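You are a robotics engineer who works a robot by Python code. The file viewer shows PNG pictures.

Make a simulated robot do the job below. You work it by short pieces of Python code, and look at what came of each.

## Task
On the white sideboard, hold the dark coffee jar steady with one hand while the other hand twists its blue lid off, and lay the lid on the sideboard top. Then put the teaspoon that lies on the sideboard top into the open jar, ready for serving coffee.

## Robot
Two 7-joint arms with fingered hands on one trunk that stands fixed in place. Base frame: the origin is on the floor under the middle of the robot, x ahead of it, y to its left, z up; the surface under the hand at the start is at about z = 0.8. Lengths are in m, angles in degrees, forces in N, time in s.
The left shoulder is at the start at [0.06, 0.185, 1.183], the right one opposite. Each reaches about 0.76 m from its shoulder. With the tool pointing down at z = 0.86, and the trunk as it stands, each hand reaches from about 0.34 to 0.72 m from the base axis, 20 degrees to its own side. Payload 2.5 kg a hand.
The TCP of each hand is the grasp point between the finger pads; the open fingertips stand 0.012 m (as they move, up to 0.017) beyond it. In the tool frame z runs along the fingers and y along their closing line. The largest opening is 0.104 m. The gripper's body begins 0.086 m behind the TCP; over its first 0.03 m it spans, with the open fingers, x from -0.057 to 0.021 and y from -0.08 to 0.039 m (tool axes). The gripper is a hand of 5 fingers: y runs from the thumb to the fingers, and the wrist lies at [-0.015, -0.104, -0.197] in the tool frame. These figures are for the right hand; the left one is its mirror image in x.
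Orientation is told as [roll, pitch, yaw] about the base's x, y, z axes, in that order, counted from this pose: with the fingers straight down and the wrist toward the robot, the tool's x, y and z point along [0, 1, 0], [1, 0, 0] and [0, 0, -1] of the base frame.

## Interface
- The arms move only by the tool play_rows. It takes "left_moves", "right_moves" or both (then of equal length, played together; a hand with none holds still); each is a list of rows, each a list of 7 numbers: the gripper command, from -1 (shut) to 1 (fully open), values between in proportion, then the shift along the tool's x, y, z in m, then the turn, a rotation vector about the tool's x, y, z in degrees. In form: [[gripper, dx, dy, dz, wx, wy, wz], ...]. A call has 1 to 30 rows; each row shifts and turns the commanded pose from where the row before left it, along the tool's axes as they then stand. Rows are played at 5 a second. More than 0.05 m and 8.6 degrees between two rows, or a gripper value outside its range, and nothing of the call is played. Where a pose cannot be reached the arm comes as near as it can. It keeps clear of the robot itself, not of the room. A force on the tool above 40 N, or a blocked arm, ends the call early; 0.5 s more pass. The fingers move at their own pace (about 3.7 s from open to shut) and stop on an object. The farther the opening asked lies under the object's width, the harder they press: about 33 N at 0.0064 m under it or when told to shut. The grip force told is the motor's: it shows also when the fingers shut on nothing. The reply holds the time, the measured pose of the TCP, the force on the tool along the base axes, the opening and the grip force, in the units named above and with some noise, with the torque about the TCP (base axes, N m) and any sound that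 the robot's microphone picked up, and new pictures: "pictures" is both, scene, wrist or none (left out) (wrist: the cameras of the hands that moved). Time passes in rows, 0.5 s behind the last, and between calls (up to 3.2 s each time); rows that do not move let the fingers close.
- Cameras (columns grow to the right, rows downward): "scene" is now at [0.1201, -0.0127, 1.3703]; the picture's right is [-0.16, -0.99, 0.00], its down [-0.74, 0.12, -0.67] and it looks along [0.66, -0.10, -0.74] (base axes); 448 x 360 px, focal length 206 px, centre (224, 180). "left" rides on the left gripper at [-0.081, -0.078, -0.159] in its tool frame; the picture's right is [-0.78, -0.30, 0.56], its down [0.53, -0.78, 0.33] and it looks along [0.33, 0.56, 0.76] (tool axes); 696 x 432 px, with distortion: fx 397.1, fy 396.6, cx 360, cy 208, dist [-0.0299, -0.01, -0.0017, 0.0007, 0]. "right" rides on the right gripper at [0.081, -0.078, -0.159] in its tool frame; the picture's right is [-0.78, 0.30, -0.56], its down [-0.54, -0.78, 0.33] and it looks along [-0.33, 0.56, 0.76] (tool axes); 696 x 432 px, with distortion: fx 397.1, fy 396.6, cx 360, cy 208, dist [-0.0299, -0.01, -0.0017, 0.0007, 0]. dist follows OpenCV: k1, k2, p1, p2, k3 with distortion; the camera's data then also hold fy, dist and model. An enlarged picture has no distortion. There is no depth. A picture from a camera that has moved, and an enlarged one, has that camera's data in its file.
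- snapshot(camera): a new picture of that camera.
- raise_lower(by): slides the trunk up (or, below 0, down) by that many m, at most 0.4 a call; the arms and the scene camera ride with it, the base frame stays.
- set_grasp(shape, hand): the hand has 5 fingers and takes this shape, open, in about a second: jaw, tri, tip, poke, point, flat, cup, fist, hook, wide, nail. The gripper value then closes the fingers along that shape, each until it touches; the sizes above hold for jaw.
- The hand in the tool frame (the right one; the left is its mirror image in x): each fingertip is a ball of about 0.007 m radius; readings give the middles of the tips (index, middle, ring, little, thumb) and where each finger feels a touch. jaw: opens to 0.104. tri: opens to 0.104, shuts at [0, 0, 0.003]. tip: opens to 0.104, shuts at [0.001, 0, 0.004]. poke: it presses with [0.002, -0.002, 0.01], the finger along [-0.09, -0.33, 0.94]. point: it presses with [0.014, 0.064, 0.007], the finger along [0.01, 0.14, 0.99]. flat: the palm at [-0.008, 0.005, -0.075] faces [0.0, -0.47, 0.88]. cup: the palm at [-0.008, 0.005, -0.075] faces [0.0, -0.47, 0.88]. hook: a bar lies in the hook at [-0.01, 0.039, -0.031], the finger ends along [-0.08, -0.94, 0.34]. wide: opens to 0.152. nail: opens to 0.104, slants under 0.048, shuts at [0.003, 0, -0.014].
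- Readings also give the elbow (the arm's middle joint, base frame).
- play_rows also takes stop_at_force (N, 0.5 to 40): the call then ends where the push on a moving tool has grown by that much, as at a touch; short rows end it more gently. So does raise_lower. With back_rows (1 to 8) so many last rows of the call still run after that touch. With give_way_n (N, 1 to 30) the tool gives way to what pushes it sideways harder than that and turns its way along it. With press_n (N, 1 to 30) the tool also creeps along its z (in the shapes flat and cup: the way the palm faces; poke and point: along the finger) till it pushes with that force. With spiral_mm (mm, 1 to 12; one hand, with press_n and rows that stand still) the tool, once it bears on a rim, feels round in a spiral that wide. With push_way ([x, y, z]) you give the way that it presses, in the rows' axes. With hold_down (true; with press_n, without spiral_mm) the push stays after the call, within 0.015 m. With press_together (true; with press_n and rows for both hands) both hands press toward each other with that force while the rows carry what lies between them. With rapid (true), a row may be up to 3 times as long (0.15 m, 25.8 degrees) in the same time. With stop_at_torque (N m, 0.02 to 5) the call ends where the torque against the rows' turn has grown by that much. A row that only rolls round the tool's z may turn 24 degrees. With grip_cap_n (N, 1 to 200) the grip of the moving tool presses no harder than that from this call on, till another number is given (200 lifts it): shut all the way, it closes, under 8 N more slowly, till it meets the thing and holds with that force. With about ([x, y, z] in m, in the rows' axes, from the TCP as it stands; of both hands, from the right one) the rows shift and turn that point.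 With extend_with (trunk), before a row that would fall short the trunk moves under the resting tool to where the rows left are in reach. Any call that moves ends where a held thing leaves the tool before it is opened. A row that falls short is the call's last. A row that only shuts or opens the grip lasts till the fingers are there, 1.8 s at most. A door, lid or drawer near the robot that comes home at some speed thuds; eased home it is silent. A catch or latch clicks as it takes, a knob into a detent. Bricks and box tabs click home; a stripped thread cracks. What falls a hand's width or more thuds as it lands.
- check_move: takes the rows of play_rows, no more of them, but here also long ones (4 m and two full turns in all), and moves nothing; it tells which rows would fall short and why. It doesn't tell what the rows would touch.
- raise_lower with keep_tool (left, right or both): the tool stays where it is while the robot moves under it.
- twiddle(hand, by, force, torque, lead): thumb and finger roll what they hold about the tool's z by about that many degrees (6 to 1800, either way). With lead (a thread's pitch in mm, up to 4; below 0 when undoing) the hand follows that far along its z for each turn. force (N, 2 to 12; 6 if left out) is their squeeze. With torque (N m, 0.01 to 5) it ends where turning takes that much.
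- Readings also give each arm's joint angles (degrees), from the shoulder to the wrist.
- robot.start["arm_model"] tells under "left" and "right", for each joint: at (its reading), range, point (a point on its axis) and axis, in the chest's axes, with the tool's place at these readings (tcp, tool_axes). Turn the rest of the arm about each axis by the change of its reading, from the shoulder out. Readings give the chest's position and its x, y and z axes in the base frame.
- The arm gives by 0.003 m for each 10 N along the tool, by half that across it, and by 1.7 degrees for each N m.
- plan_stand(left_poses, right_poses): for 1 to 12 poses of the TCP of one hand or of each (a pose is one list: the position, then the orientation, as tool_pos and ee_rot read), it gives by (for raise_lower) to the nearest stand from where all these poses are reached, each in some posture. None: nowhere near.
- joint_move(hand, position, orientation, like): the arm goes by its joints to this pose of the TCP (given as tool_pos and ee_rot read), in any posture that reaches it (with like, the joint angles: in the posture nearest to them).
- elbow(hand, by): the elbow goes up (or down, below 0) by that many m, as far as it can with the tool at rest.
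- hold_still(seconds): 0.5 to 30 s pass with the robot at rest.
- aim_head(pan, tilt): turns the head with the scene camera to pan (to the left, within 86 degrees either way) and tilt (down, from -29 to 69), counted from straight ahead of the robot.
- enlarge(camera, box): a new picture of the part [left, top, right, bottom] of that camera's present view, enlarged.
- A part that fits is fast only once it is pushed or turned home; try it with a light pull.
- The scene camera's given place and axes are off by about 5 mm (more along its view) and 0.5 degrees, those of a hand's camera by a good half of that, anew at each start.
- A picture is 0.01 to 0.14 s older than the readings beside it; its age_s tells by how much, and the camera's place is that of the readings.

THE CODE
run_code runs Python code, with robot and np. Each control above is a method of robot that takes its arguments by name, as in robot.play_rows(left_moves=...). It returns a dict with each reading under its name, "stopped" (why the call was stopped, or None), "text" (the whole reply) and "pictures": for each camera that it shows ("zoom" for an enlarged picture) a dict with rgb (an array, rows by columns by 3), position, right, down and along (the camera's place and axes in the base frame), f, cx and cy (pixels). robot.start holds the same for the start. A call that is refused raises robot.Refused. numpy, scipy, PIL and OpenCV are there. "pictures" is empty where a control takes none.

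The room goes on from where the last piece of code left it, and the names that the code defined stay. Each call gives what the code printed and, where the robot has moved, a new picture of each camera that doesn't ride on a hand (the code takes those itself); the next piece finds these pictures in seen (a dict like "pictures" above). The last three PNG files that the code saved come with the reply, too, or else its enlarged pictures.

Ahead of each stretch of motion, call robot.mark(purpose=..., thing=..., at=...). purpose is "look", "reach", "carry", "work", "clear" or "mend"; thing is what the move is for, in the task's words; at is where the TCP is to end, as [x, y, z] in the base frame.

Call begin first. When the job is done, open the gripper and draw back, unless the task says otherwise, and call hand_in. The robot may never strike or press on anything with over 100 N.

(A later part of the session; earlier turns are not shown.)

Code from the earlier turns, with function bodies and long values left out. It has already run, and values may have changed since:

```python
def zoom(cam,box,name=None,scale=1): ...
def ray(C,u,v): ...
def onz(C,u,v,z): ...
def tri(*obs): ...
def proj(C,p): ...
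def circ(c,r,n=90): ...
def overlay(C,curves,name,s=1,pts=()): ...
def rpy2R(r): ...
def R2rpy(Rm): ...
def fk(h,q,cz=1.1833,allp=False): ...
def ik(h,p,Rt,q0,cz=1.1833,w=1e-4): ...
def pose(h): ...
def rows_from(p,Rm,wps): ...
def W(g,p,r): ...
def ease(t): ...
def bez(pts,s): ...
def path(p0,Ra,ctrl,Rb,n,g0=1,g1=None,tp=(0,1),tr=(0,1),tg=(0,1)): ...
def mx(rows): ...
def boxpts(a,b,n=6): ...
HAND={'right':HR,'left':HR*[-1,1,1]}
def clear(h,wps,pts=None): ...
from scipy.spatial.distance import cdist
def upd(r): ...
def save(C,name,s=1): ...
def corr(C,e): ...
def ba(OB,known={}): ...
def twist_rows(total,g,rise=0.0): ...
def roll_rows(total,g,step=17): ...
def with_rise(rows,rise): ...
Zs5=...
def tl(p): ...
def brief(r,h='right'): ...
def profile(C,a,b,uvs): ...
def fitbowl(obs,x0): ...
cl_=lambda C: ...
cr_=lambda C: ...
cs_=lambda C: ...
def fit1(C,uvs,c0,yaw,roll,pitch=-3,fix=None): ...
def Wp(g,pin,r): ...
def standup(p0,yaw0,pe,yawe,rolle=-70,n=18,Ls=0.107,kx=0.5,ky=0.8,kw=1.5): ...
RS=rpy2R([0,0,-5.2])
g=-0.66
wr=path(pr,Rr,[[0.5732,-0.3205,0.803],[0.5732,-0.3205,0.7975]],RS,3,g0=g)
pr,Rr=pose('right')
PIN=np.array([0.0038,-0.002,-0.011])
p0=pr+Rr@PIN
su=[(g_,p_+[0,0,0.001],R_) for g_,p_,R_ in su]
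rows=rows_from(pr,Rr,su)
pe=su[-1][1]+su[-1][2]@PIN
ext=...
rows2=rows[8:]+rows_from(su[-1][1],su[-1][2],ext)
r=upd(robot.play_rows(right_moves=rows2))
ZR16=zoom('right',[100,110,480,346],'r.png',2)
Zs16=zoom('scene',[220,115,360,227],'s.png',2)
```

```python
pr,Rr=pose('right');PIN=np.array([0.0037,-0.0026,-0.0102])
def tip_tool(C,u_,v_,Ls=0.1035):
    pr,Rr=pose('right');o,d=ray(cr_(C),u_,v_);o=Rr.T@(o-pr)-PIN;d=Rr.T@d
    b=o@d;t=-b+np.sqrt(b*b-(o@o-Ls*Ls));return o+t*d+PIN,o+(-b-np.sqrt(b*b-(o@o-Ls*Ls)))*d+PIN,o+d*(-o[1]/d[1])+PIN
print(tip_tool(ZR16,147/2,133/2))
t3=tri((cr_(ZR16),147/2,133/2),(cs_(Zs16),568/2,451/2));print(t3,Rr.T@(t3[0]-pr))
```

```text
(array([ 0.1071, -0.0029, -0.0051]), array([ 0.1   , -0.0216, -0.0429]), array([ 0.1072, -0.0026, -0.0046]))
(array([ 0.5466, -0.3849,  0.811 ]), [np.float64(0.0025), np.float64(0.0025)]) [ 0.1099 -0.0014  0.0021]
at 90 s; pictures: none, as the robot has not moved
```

```python
TIP=np.array([0.1075,-0.002,-0.003]);M=np.array([0.4815,-0.0768,0.959])
SPP=np.vstack([np.linspace(PIN,TIP,6),[[0.085,0.012,-0.01],[0.085,-0.016,0.0]]])
RJ=rpy2R([-80,0,20])
mid=PIN+(TIP-PIN)*0.68
pJ=np.array([M[0],M[1],0])-RJ@mid;pJ[2]=0.978-(RJ@TIP)[2];print(pJ,pJ+RJ@PIN,pJ+RJ@TIP)
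wr=path(pr,Rr,[pr+[-0.02,0,0.14],[0.53,-0.36,1.11],[0.52,-0.16,1.11],pJ],RJ,24,g0=-1,tr=(0.1,0.95))
c1=clear('right',wr);c2=clear('right',wr,SPP);print(c1,c2,sep='\n')
down=[(-1,pJ-[0,0,d],RJ) for d in(0.04,0.08,0.107)];print(clear('right',down))
pl,Rl=pose('left');dmin=min(cdist(HAND['left']@Rl.T+pl,HAND['right']@b[2].T+b[1]).min() for b in wr);print('to left',dmin)
rr=rows_from(pr,Rr,wr);print(mx(rr))
c=robot.check_move(right_moves=rows_from(pr,Rr,wr+down));print(c['text'])
if 'every row' in c['text'] and min(c1.values())>0.018 and min(v for k,v in c2.items() if k!='table')>0.015 and dmin>0.04:
    robot.mark(purpose='carry',thing='teaspoon',at=[float(pJ[0]),float(pJ[1]),float(pJ[2]-0.105)])
    r=upd(robot.play_rows(right_moves=rr,pictures='wrist'));brief(r)
    R17=r['pictures']['right'];save(R17,'r.png',2);Zs17=zoom('scene',[170,120,290,216],'s.png',2)
    L17=robot.snapshot(camera='left')['pictures']['left'];save(L17,'l.png')
```

```text
[ 0.4898 -0.0931  1.0833] [ 0.4837 -0.0839  1.0815] [ 0.4805 -0.0734  0.978 ]
{'mug': 0.139, 'mugh': 0.133, 'jug': 0.057, 'jugh': 0.028, 'tin': 0.08, 'shaker': 0.077, 'plate': 0.19, 'jar': 0.067, 'lid': 0.054, 'kettle': 0.263, 'spray': 0.039, 'spray2': 0.084, 'lid2': 0.082, 'shaker2': 0.024, 'table': 0.061}
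{'mug': 0.157, 'mugh': 0.181, 'jug': 0.104, 'jugh': 0.099, 'tin': 0.143, 'shaker': 0.095, 'plate': 0.202, 'jar': 0.053, 'lid': 0.018, 'kettle': 0.397, 'spray': 0.086, 'spray2': 0.137, 'lid2': 0.05, 'shaker2': 0.099, 'table': 0.016}
{'mug': 0.072, 'mugh': 0.043, 'jug': 0.092, 'jugh': 0.102, 'tin': 0.099, 'shaker': 0.279, 'plate': 0.16, 'jar': 0.035, 'lid': 0.0, 'kettle': 0.251, 'spray': 0.367, 'spray2': 0.436, 'lid2': 0.274, 'shaker2': 0.262, 'table': 0.097}
to left 0.16603188868985944
(np.float64(0.0287), np.float64(3.76))
every row is in reach
right fingertips at the last pose, as now bent (base frame): [[0.488, -0.078, 0.974], [0.467, -0.044, 0.995], [0.464, -0.042, 1.012], [0.462, -0.039, 1.025], [0.473, -0.084, 0.976]]
time_s: 95.1
right_tool_pos: [0.4889, -0.0943, 1.0832]
right_ee_rot: [-79.9, -0.3, 19.8]
right_force: [0.5, -0.3, -1.0]
right_wrist_torque: [0.0, -0.01, 0.0]
right_grip_width: 0.001
right_finger_force: 4.8
right_shape: nail
right_fingertips: [[0.0055, 0.0061, -0.0139], [-0.0093, -0.0037, -0.0566], [-0.0257, -0.0052, -0.0624], [-0.0368, -0.0059, -0.069], [0.0033, -0.011, -0.015]]
right_touch: [[0.0042, 0.0009, -0.0121], -, -, -, [0.0037, -0.0061, -0.0079]]
right_joint angles: [113.0, -0.5, -122.8, 103.9, -133.5, 112.0, -130.2]
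right_elbow: [0.3119, -0.165, 1.2787]
right joints allow a turn about the tool's z of: [30.0, -40.0]
chest position: [-0.0007, 0.0001, 1.1828]
at 95 s; pictures: scene, r.png, s.png, l.png
```

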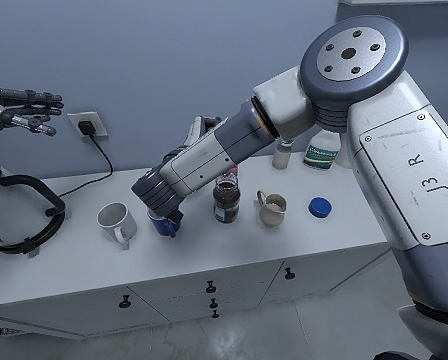

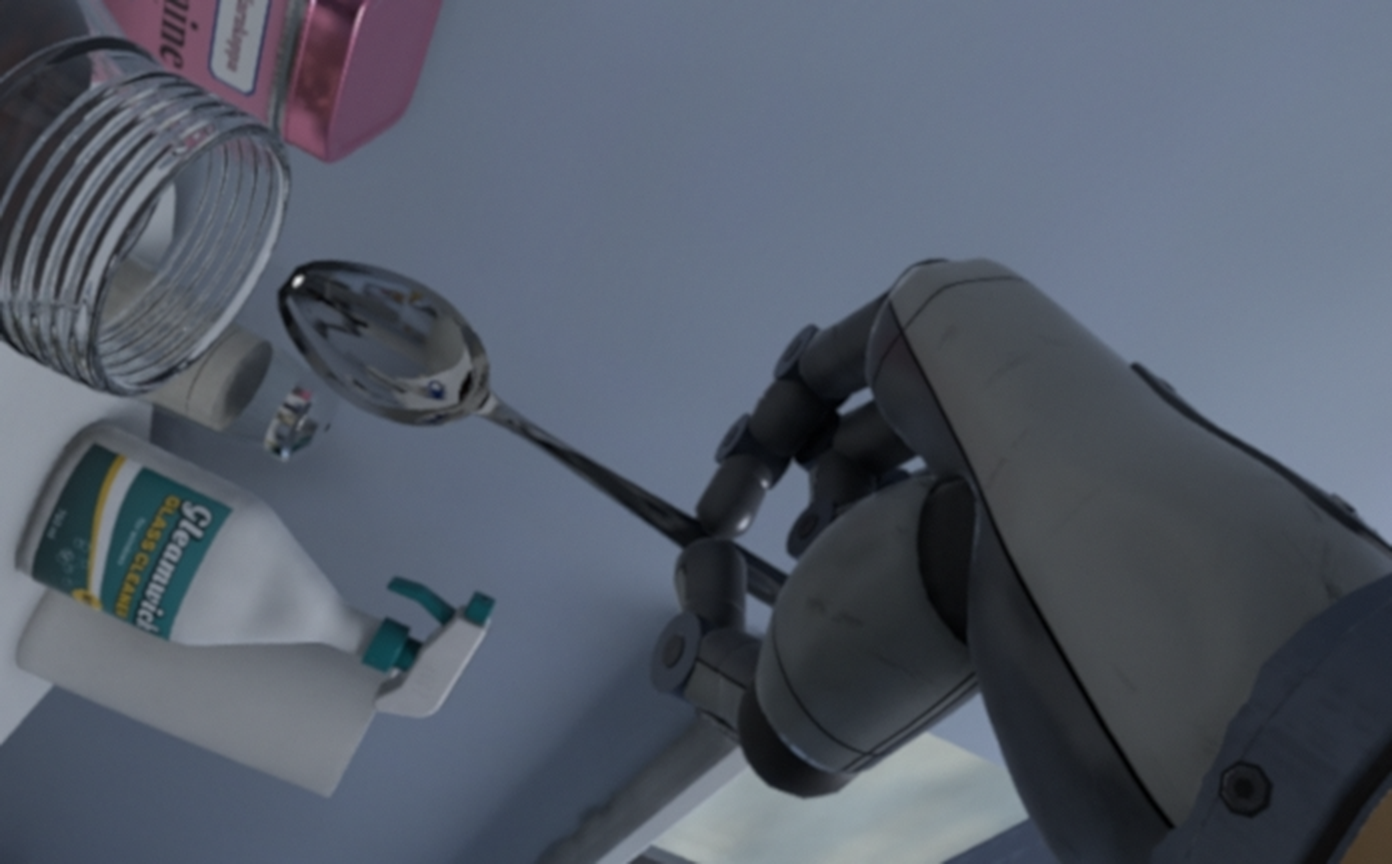

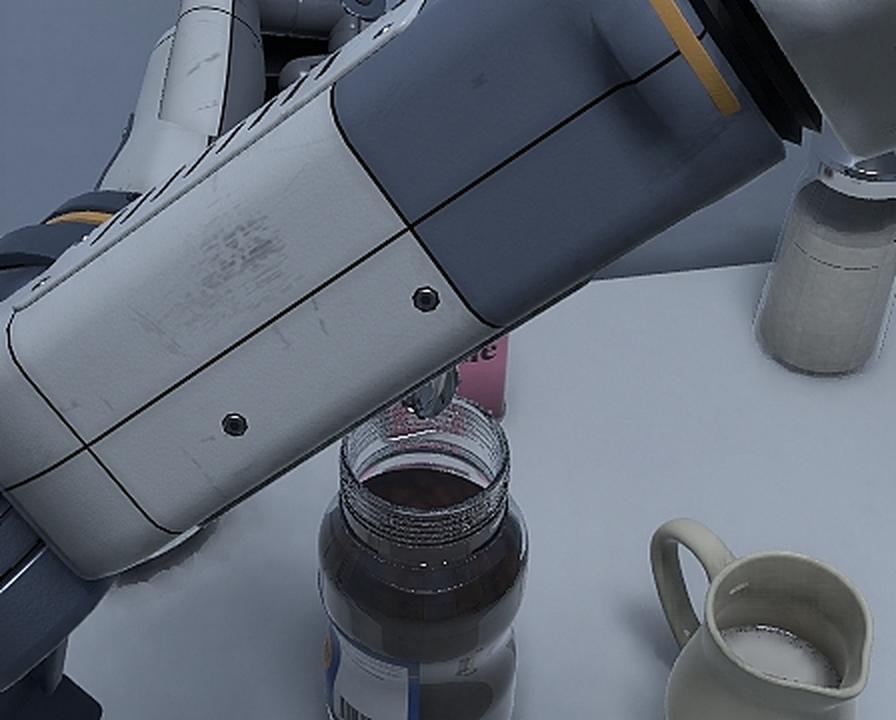

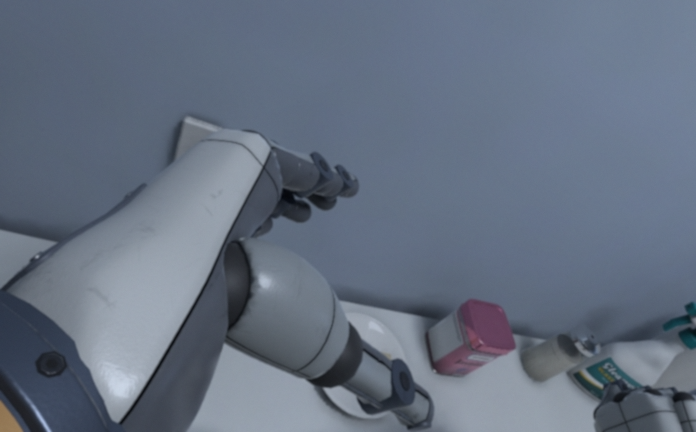

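```python
pr,Rr=pose('right')
t4=tri((cr_(R17),285/2,277/2),(cs_(Zs17),425/2,417/2));print(t4,Rr.T@(t4[0]-pr),tip_tool(R17,285/2,277/2))
m4=tri((cr_(R17),195/2,252/2),(cs_(Zs17),425/2,452/2));print(m4)
Ccs=cs_(Zs5);o,d=ray(Ccs,465/2,211/2)
for z_ in(0.925,0.92,0.915,0.91):
    p=onz(Ccs,465/2,211/2,z_);print(z_,np.linalg.norm(p[:2]-M[:2]))
if np.linalg.norm(t4[0][:2]-m4[0][:2])<0.009:
    dn=Rr.T@np.array([0,0,-1.])
    rows=[[-1,*map(float,dn*d),0,0,0] for d in [0.003]+[0.005]*10+[0.003]*5]
    r=upd(robot.play_rows(right_moves=rows,stop_at_force=1.5,pictures='wrist'));brief(r)
    R18=r['pictures']['right'];save(R18,'r.png',2);Zs18=zoom('scene',[188,155,263,215],'s.png',2)
    pr,Rr=pose('right');print('tip',pr+Rr@TIP)
```

```text
(array([ 0.4849, -0.0761,  0.9742]), [np.float64(0.0013), np.float64(0.0013)]) [0.1106 0.0018 0.0009] (array([ 0.1071, -0.005 , -0.0148]), array([ 0.103 , -0.0161, -0.036 ]), array([ 0.108 , -0.0026, -0.0101]))
(array([ 0.4806, -0.0762,  0.9592]), [np.float64(0.0003), np.float64(0.0003)])
0.925 0.020914896590296668
0.92 0.025272446065802447
0.915 0.029630022543963623
0.91 0.0339876156386925
time_s: 98.8
right_tool_pos: [0.4888, -0.0936, 1.0151]
right_ee_rot: [-79.8, -0.3, 20.0]
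right_force: [0.0, 0.4, -0.8]
right_wrist_torque: [-0.02, 0.02, 0.01]
right_grip_width: 0.001
right_finger_force: 5.0
right_shape: nail
right_fingertips: [[0.0055, 0.0061, -0.0139], [-0.0093, -0.0037, -0.0566], [-0.0257, -0.0052, -0.0624], [-0.0368, -0.0059, -0.069], [0.0033, -0.011, -0.015]]
right_touch: [[0.0042, 0.001, -0.0116], -, -, -, [0.0032, -0.0056, -0.0082]]
right_joint angles: [99.2, -1.2, -124.9, 99.4, -143.8, 115.0, -127.7]
right_elbow: [0.3276, -0.1636, 1.2146]
right joints allow a turn about the tool's z of: [30.0, -50.0]
chest position: [-0.0007, 0.0002, 1.1835]
tip [ 0.4799 -0.0734  0.9098]
at 99 s; pictures: scene, r.png, s.png
```

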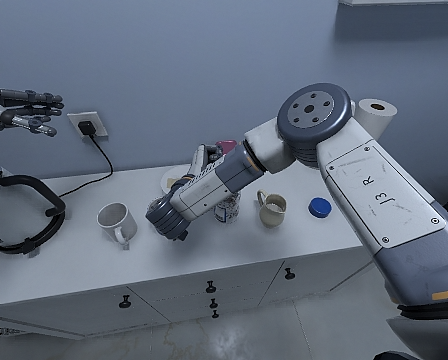

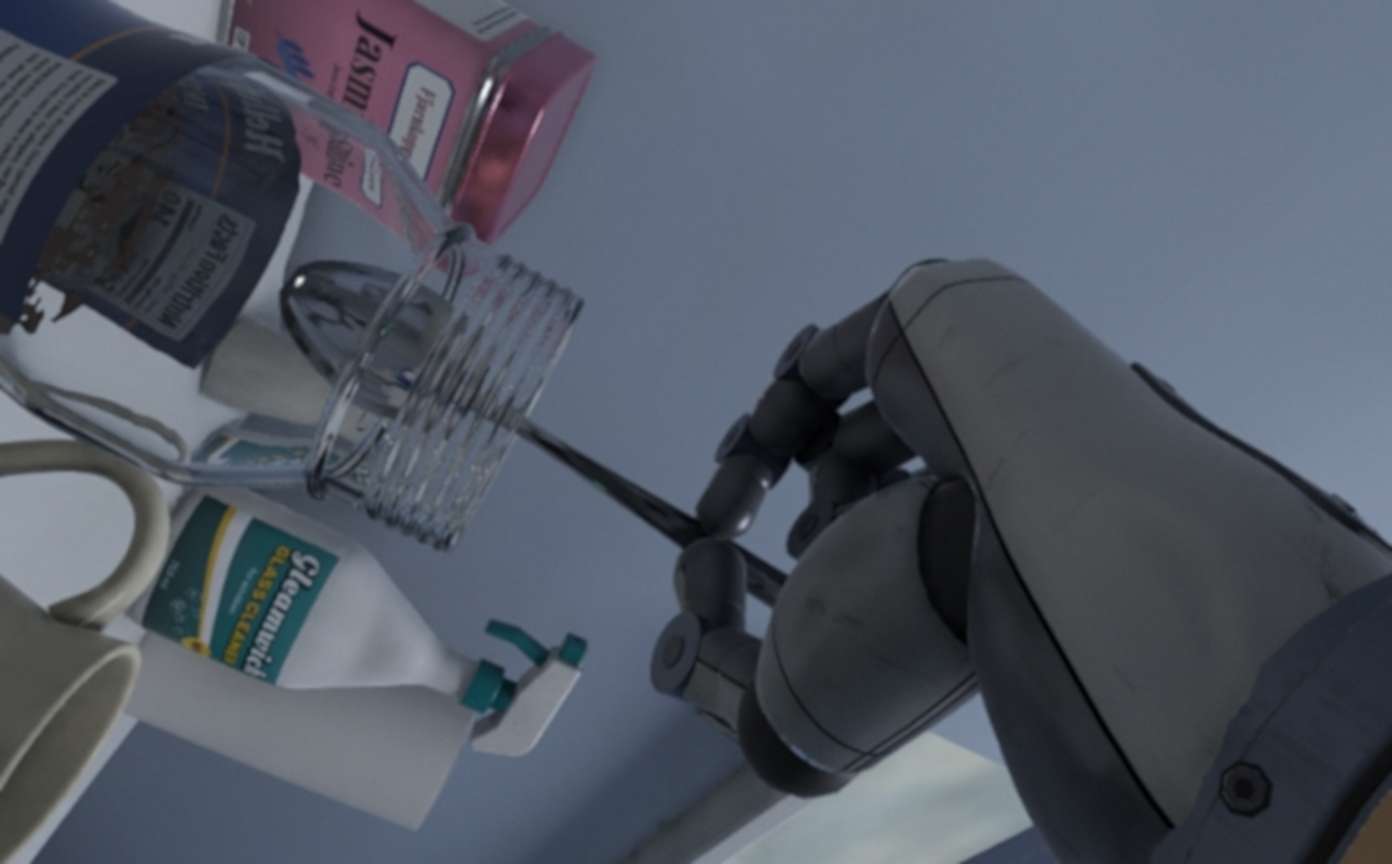

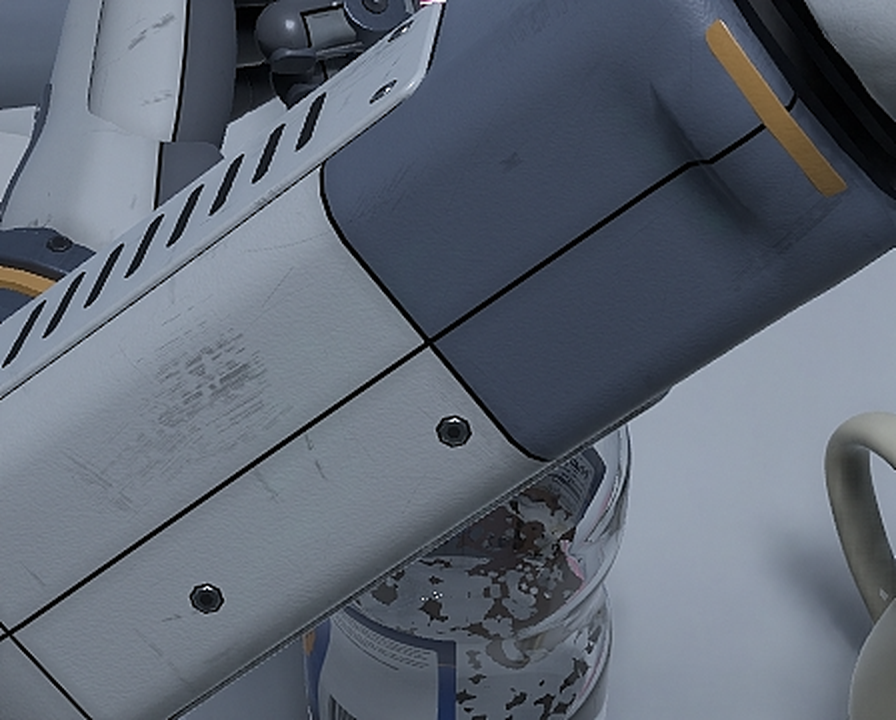

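```python
pr,Rr=pose('right');pin=pr+Rr@PIN;tgt=np.array([0.4818,-0.0805,0.9755]);print(pin)
dv=Rr.T@(tgt-pin)
w=np.array([3,5,5,5,5,5,4,3,2,1.]);w/=w.sum()
rows=[[-1,*map(float,dv*k),0,0,0] for k in w]
r=upd(robot.play_rows(right_moves=rows,stop_at_force=1.5,pictures='wrist'));brief(r)
R19=r['pictures']['right'];save(R19,'r.png',2)
pr,Rr=pose('right');print('tip',pr+Rr@TIP)
```

```text
[ 0.4827 -0.0844  1.0133]
time_s: 101.1
right_tool_pos: [0.4886, -0.092, 0.9774]
right_ee_rot: [-79.9, -0.3, 19.9]
right_force: [-0.6, -0.2, 0.2]
right_wrist_torque: [-0.02, 0.0, -0.01]
right_grip_width: 0.001
right_finger_force: 5.5
right_shape: nail
right_fingertips: [[0.0055, 0.0061, -0.0139], [-0.0093, -0.0037, -0.0566], [-0.0257, -0.0052, -0.0624], [-0.0368, -0.0059, -0.069], [0.0033, -0.011, -0.015]]
right_touch: [[0.004, 0.0013, -0.0121], -, -, -, [0.0042, -0.0064, -0.0082]]
right_joint angles: [92.0, -2.5, -126.3, 94.7, -148.6, 115.2, -127.0]
right_elbow: [0.3306, -0.158, 1.1817]
right joints allow a turn about the tool's z of: [20.0, -50.0]
chest position: [-0.0007, 0.0002, 1.1832]
tip [ 0.4798 -0.072   0.8721]
at 101 s; pictures: scene, r.png
```

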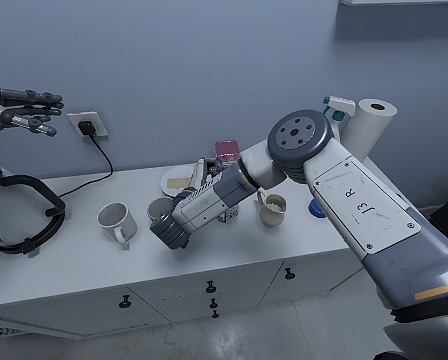

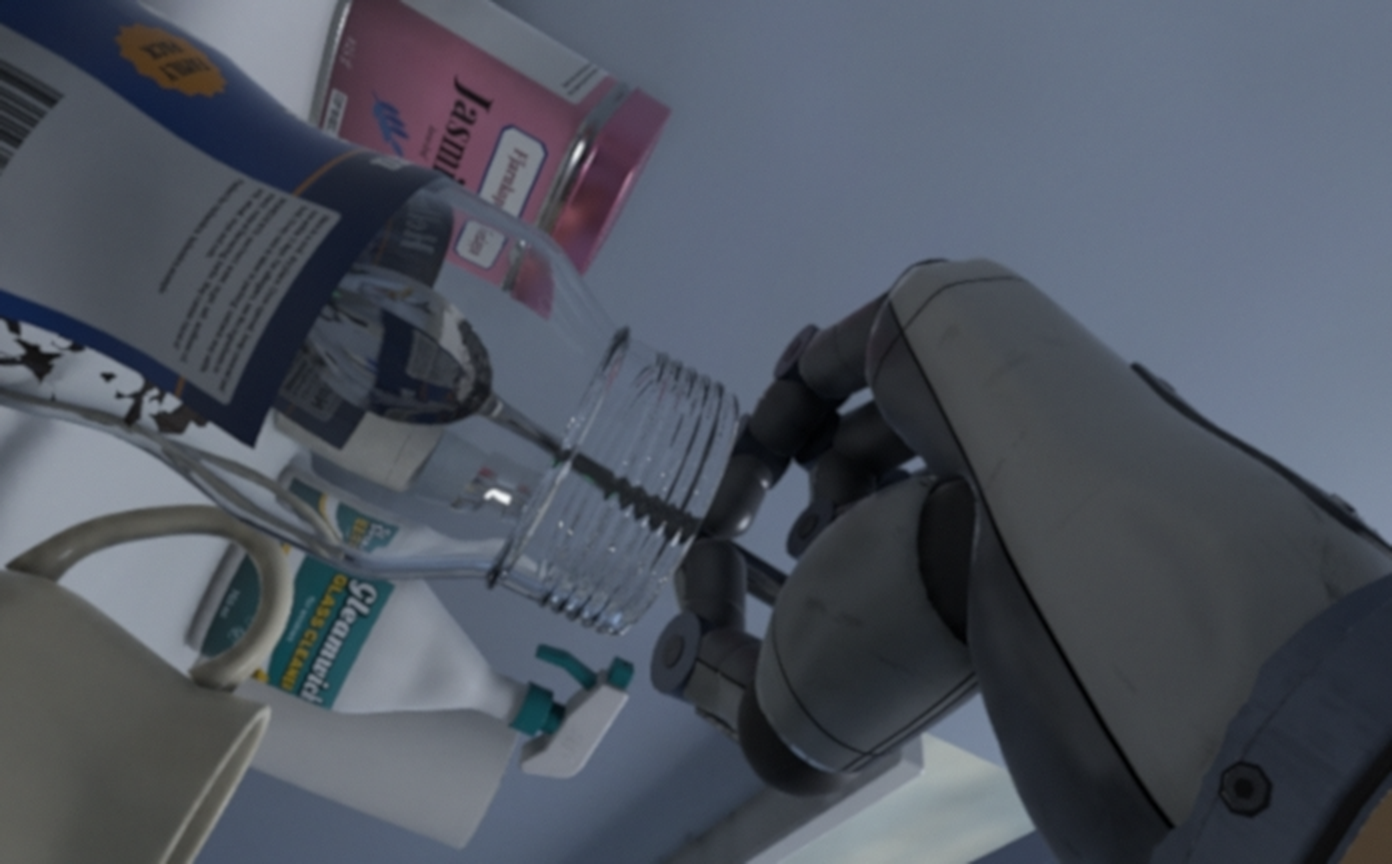

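```python
robot.mark(purpose='clear',thing='teaspoon',at=[0.47,-0.30,1.12])
r=upd(robot.play_rows(right_moves=[[-0.45,0,0,0,0,0,0]]*2,pictures='wrist'));brief(r)
save(r['pictures']['right'],'r.png',2)
```

```text
time_s: 103.2
right_tool_pos: [0.4886, -0.0921, 0.9775]
right_ee_rot: [-79.9, -0.3, 19.9]
right_force: [-0.1, 0.1, 0.7]
right_mean force: [0.18, -0.05, -0.08]
right_wrist_torque: [-0.02, 0.03, -0.02]
right_grip_width: 0.0291
right_finger_force: 0.0
right_shape: nail
right_fingertips: [[0.0022, 0.022, -0.0136], [-0.0084, -0.004, -0.0469], [-0.0247, -0.0075, -0.0561], [-0.0367, -0.0084, -0.063], [0.0022, -0.0234, -0.015]]
right_joint angles: [92.0, -2.5, -126.3, 94.7, -148.6, 115.2, -127.0]
right_elbow: [0.3306, -0.158, 1.1817]
right joints allow a turn about the tool's z of: [20.0, -50.0]
chest position: [-0.0007, 0.0002, 1.1832]
at 103 s; pictures: scene, r.png
```

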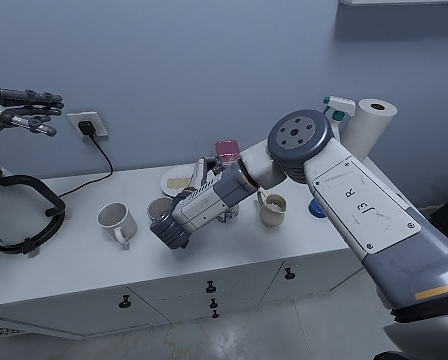

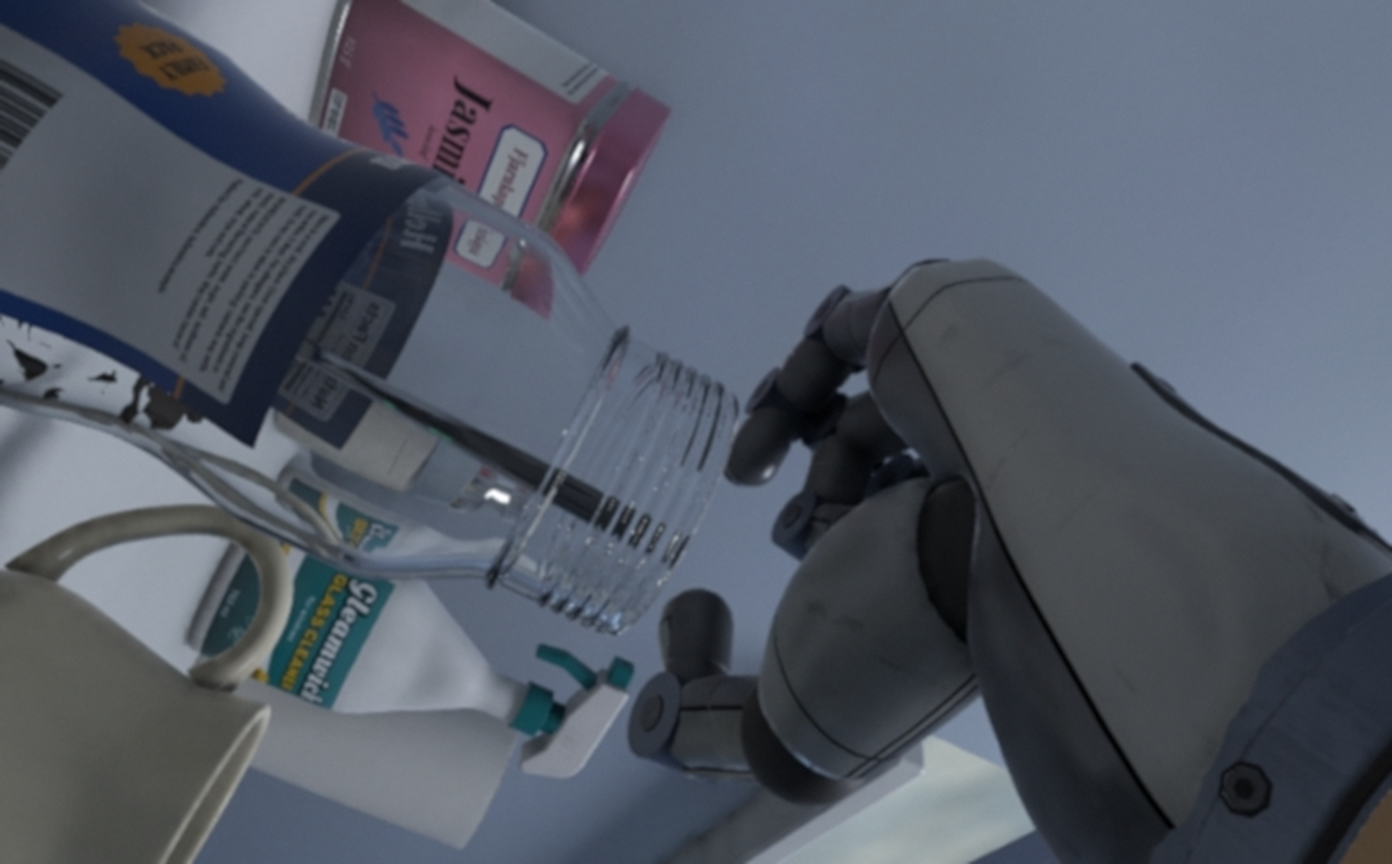

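```python
pr,Rr=pose('right')
wr=path(pr,Rr,[pr+[0,0,0.13],[0.49,-0.15,1.13],[0.46,-0.33,1.12]],rpy2R([-15,0,0]),18,g0=-0.45,g1=1,tr=(0.12,1),tg=(0.15,0.7))
rr=rows_from(pr,Rr,wr);c1=clear('right',wr[2:]);print(mx(rr),c1)
c=robot.check_move(right_moves=rr);print(c['text'])
if 'every row' in c['text'] and min(c1.values())>0.015:
    robot.mark(purpose='clear',thing='teaspoon',at=[0.46,-0.33,1.12])
    r=upd(robot.play_rows(right_moves=rr,pictures='wrist'));brief(r)
    save(r['pictures']['right'],'r.png');z=zoom('scene',[188,165,263,225],'s.png',2);z=zoom('scene',[85,80,355,297],'s2.png',2)
```

```text
(np.float64(0.0276), np.float64(6.37)) {'mug': 0.083, 'mugh': 0.063, 'jug': 0.114, 'jugh': 0.123, 'tin': 0.116, 'shaker': 0.292, 'plate': 0.187, 'jar': 0.064, 'lid': 0.029, 'kettle': 0.251, 'spray': 0.2, 'spray2': 0.209, 'lid2': 0.289, 'shaker2': 0.234, 'table': 0.127}
every row is in reach
right fingertips at the last pose, as now bent (base frame): [[0.482, -0.323, 1.134], [0.456, -0.325, 1.169], [0.454, -0.338, 1.181], [0.453, -0.348, 1.191], [0.437, -0.323, 1.135]]
time_s: 109.0
right_tool_pos: [0.4599, -0.3281, 1.1212]
right_ee_rot: [-15.1, 0.1, 0.2]
right_force: [-0.2, -0.3, 0.4]
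right_wrist_torque: [-0.02, 0.0, 0.02]
right_grip_width: 0.0968
right_finger_force: 0.2
right_shape: nail
right_fingertips: [[-0.0003, 0.0573, 0.0032], [-0.0084, -0.004, -0.0469], [-0.0249, -0.0068, -0.0557], [-0.0364, -0.0076, -0.0619], [-0.0007, -0.0591, 0.0018]]
right_joint angles: [127.2, 70.7, -105.5, 108.9, -104.8, 82.5, -148.5]
right_elbow: [0.1483, -0.4343, 1.2407]
right joints allow a turn about the tool's z of: [130.0, -10.0]
chest position: [-0.0007, 0.0002, 1.1832]
at 110 s; pictures: scene, r.png, s.png, s2.png
```

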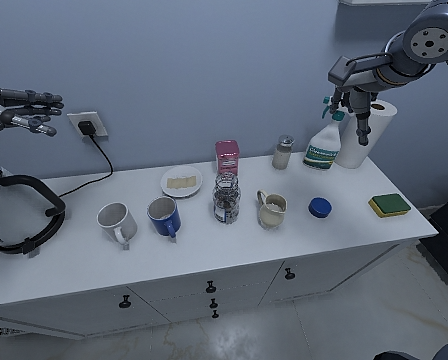

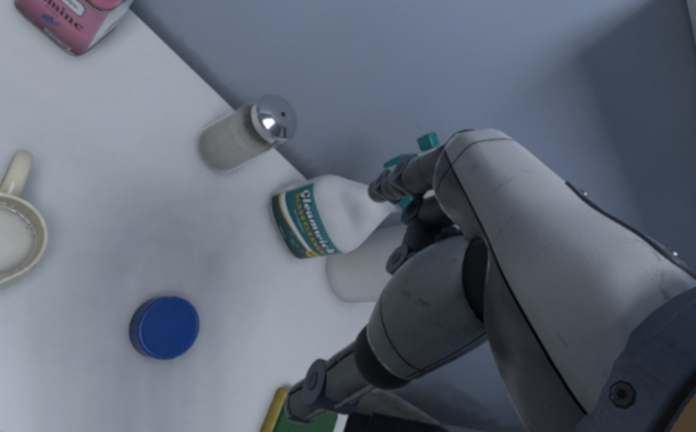

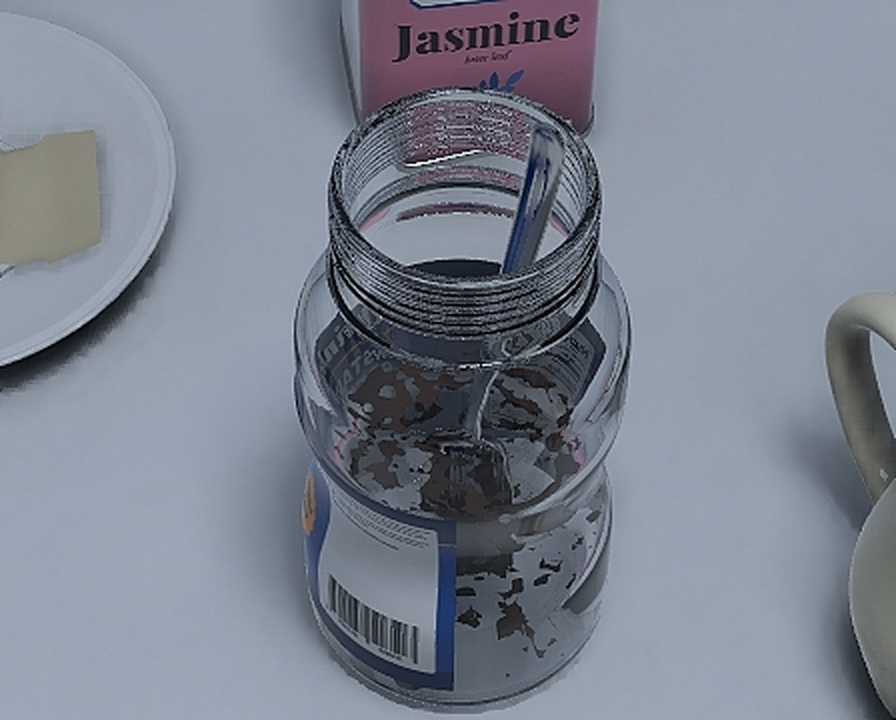

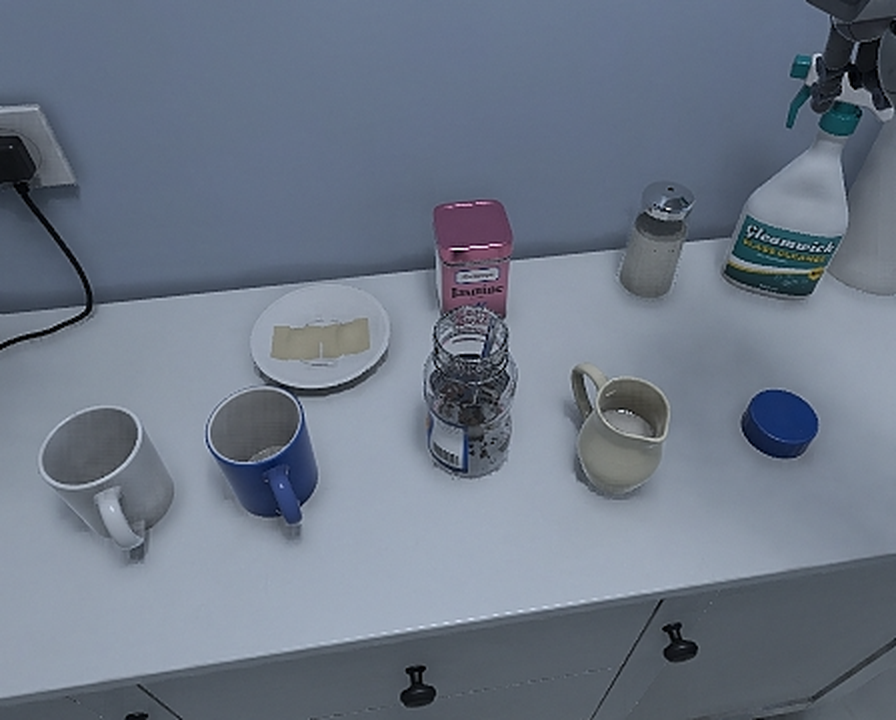

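Request:
hand_in()

```text
Handed in.
```

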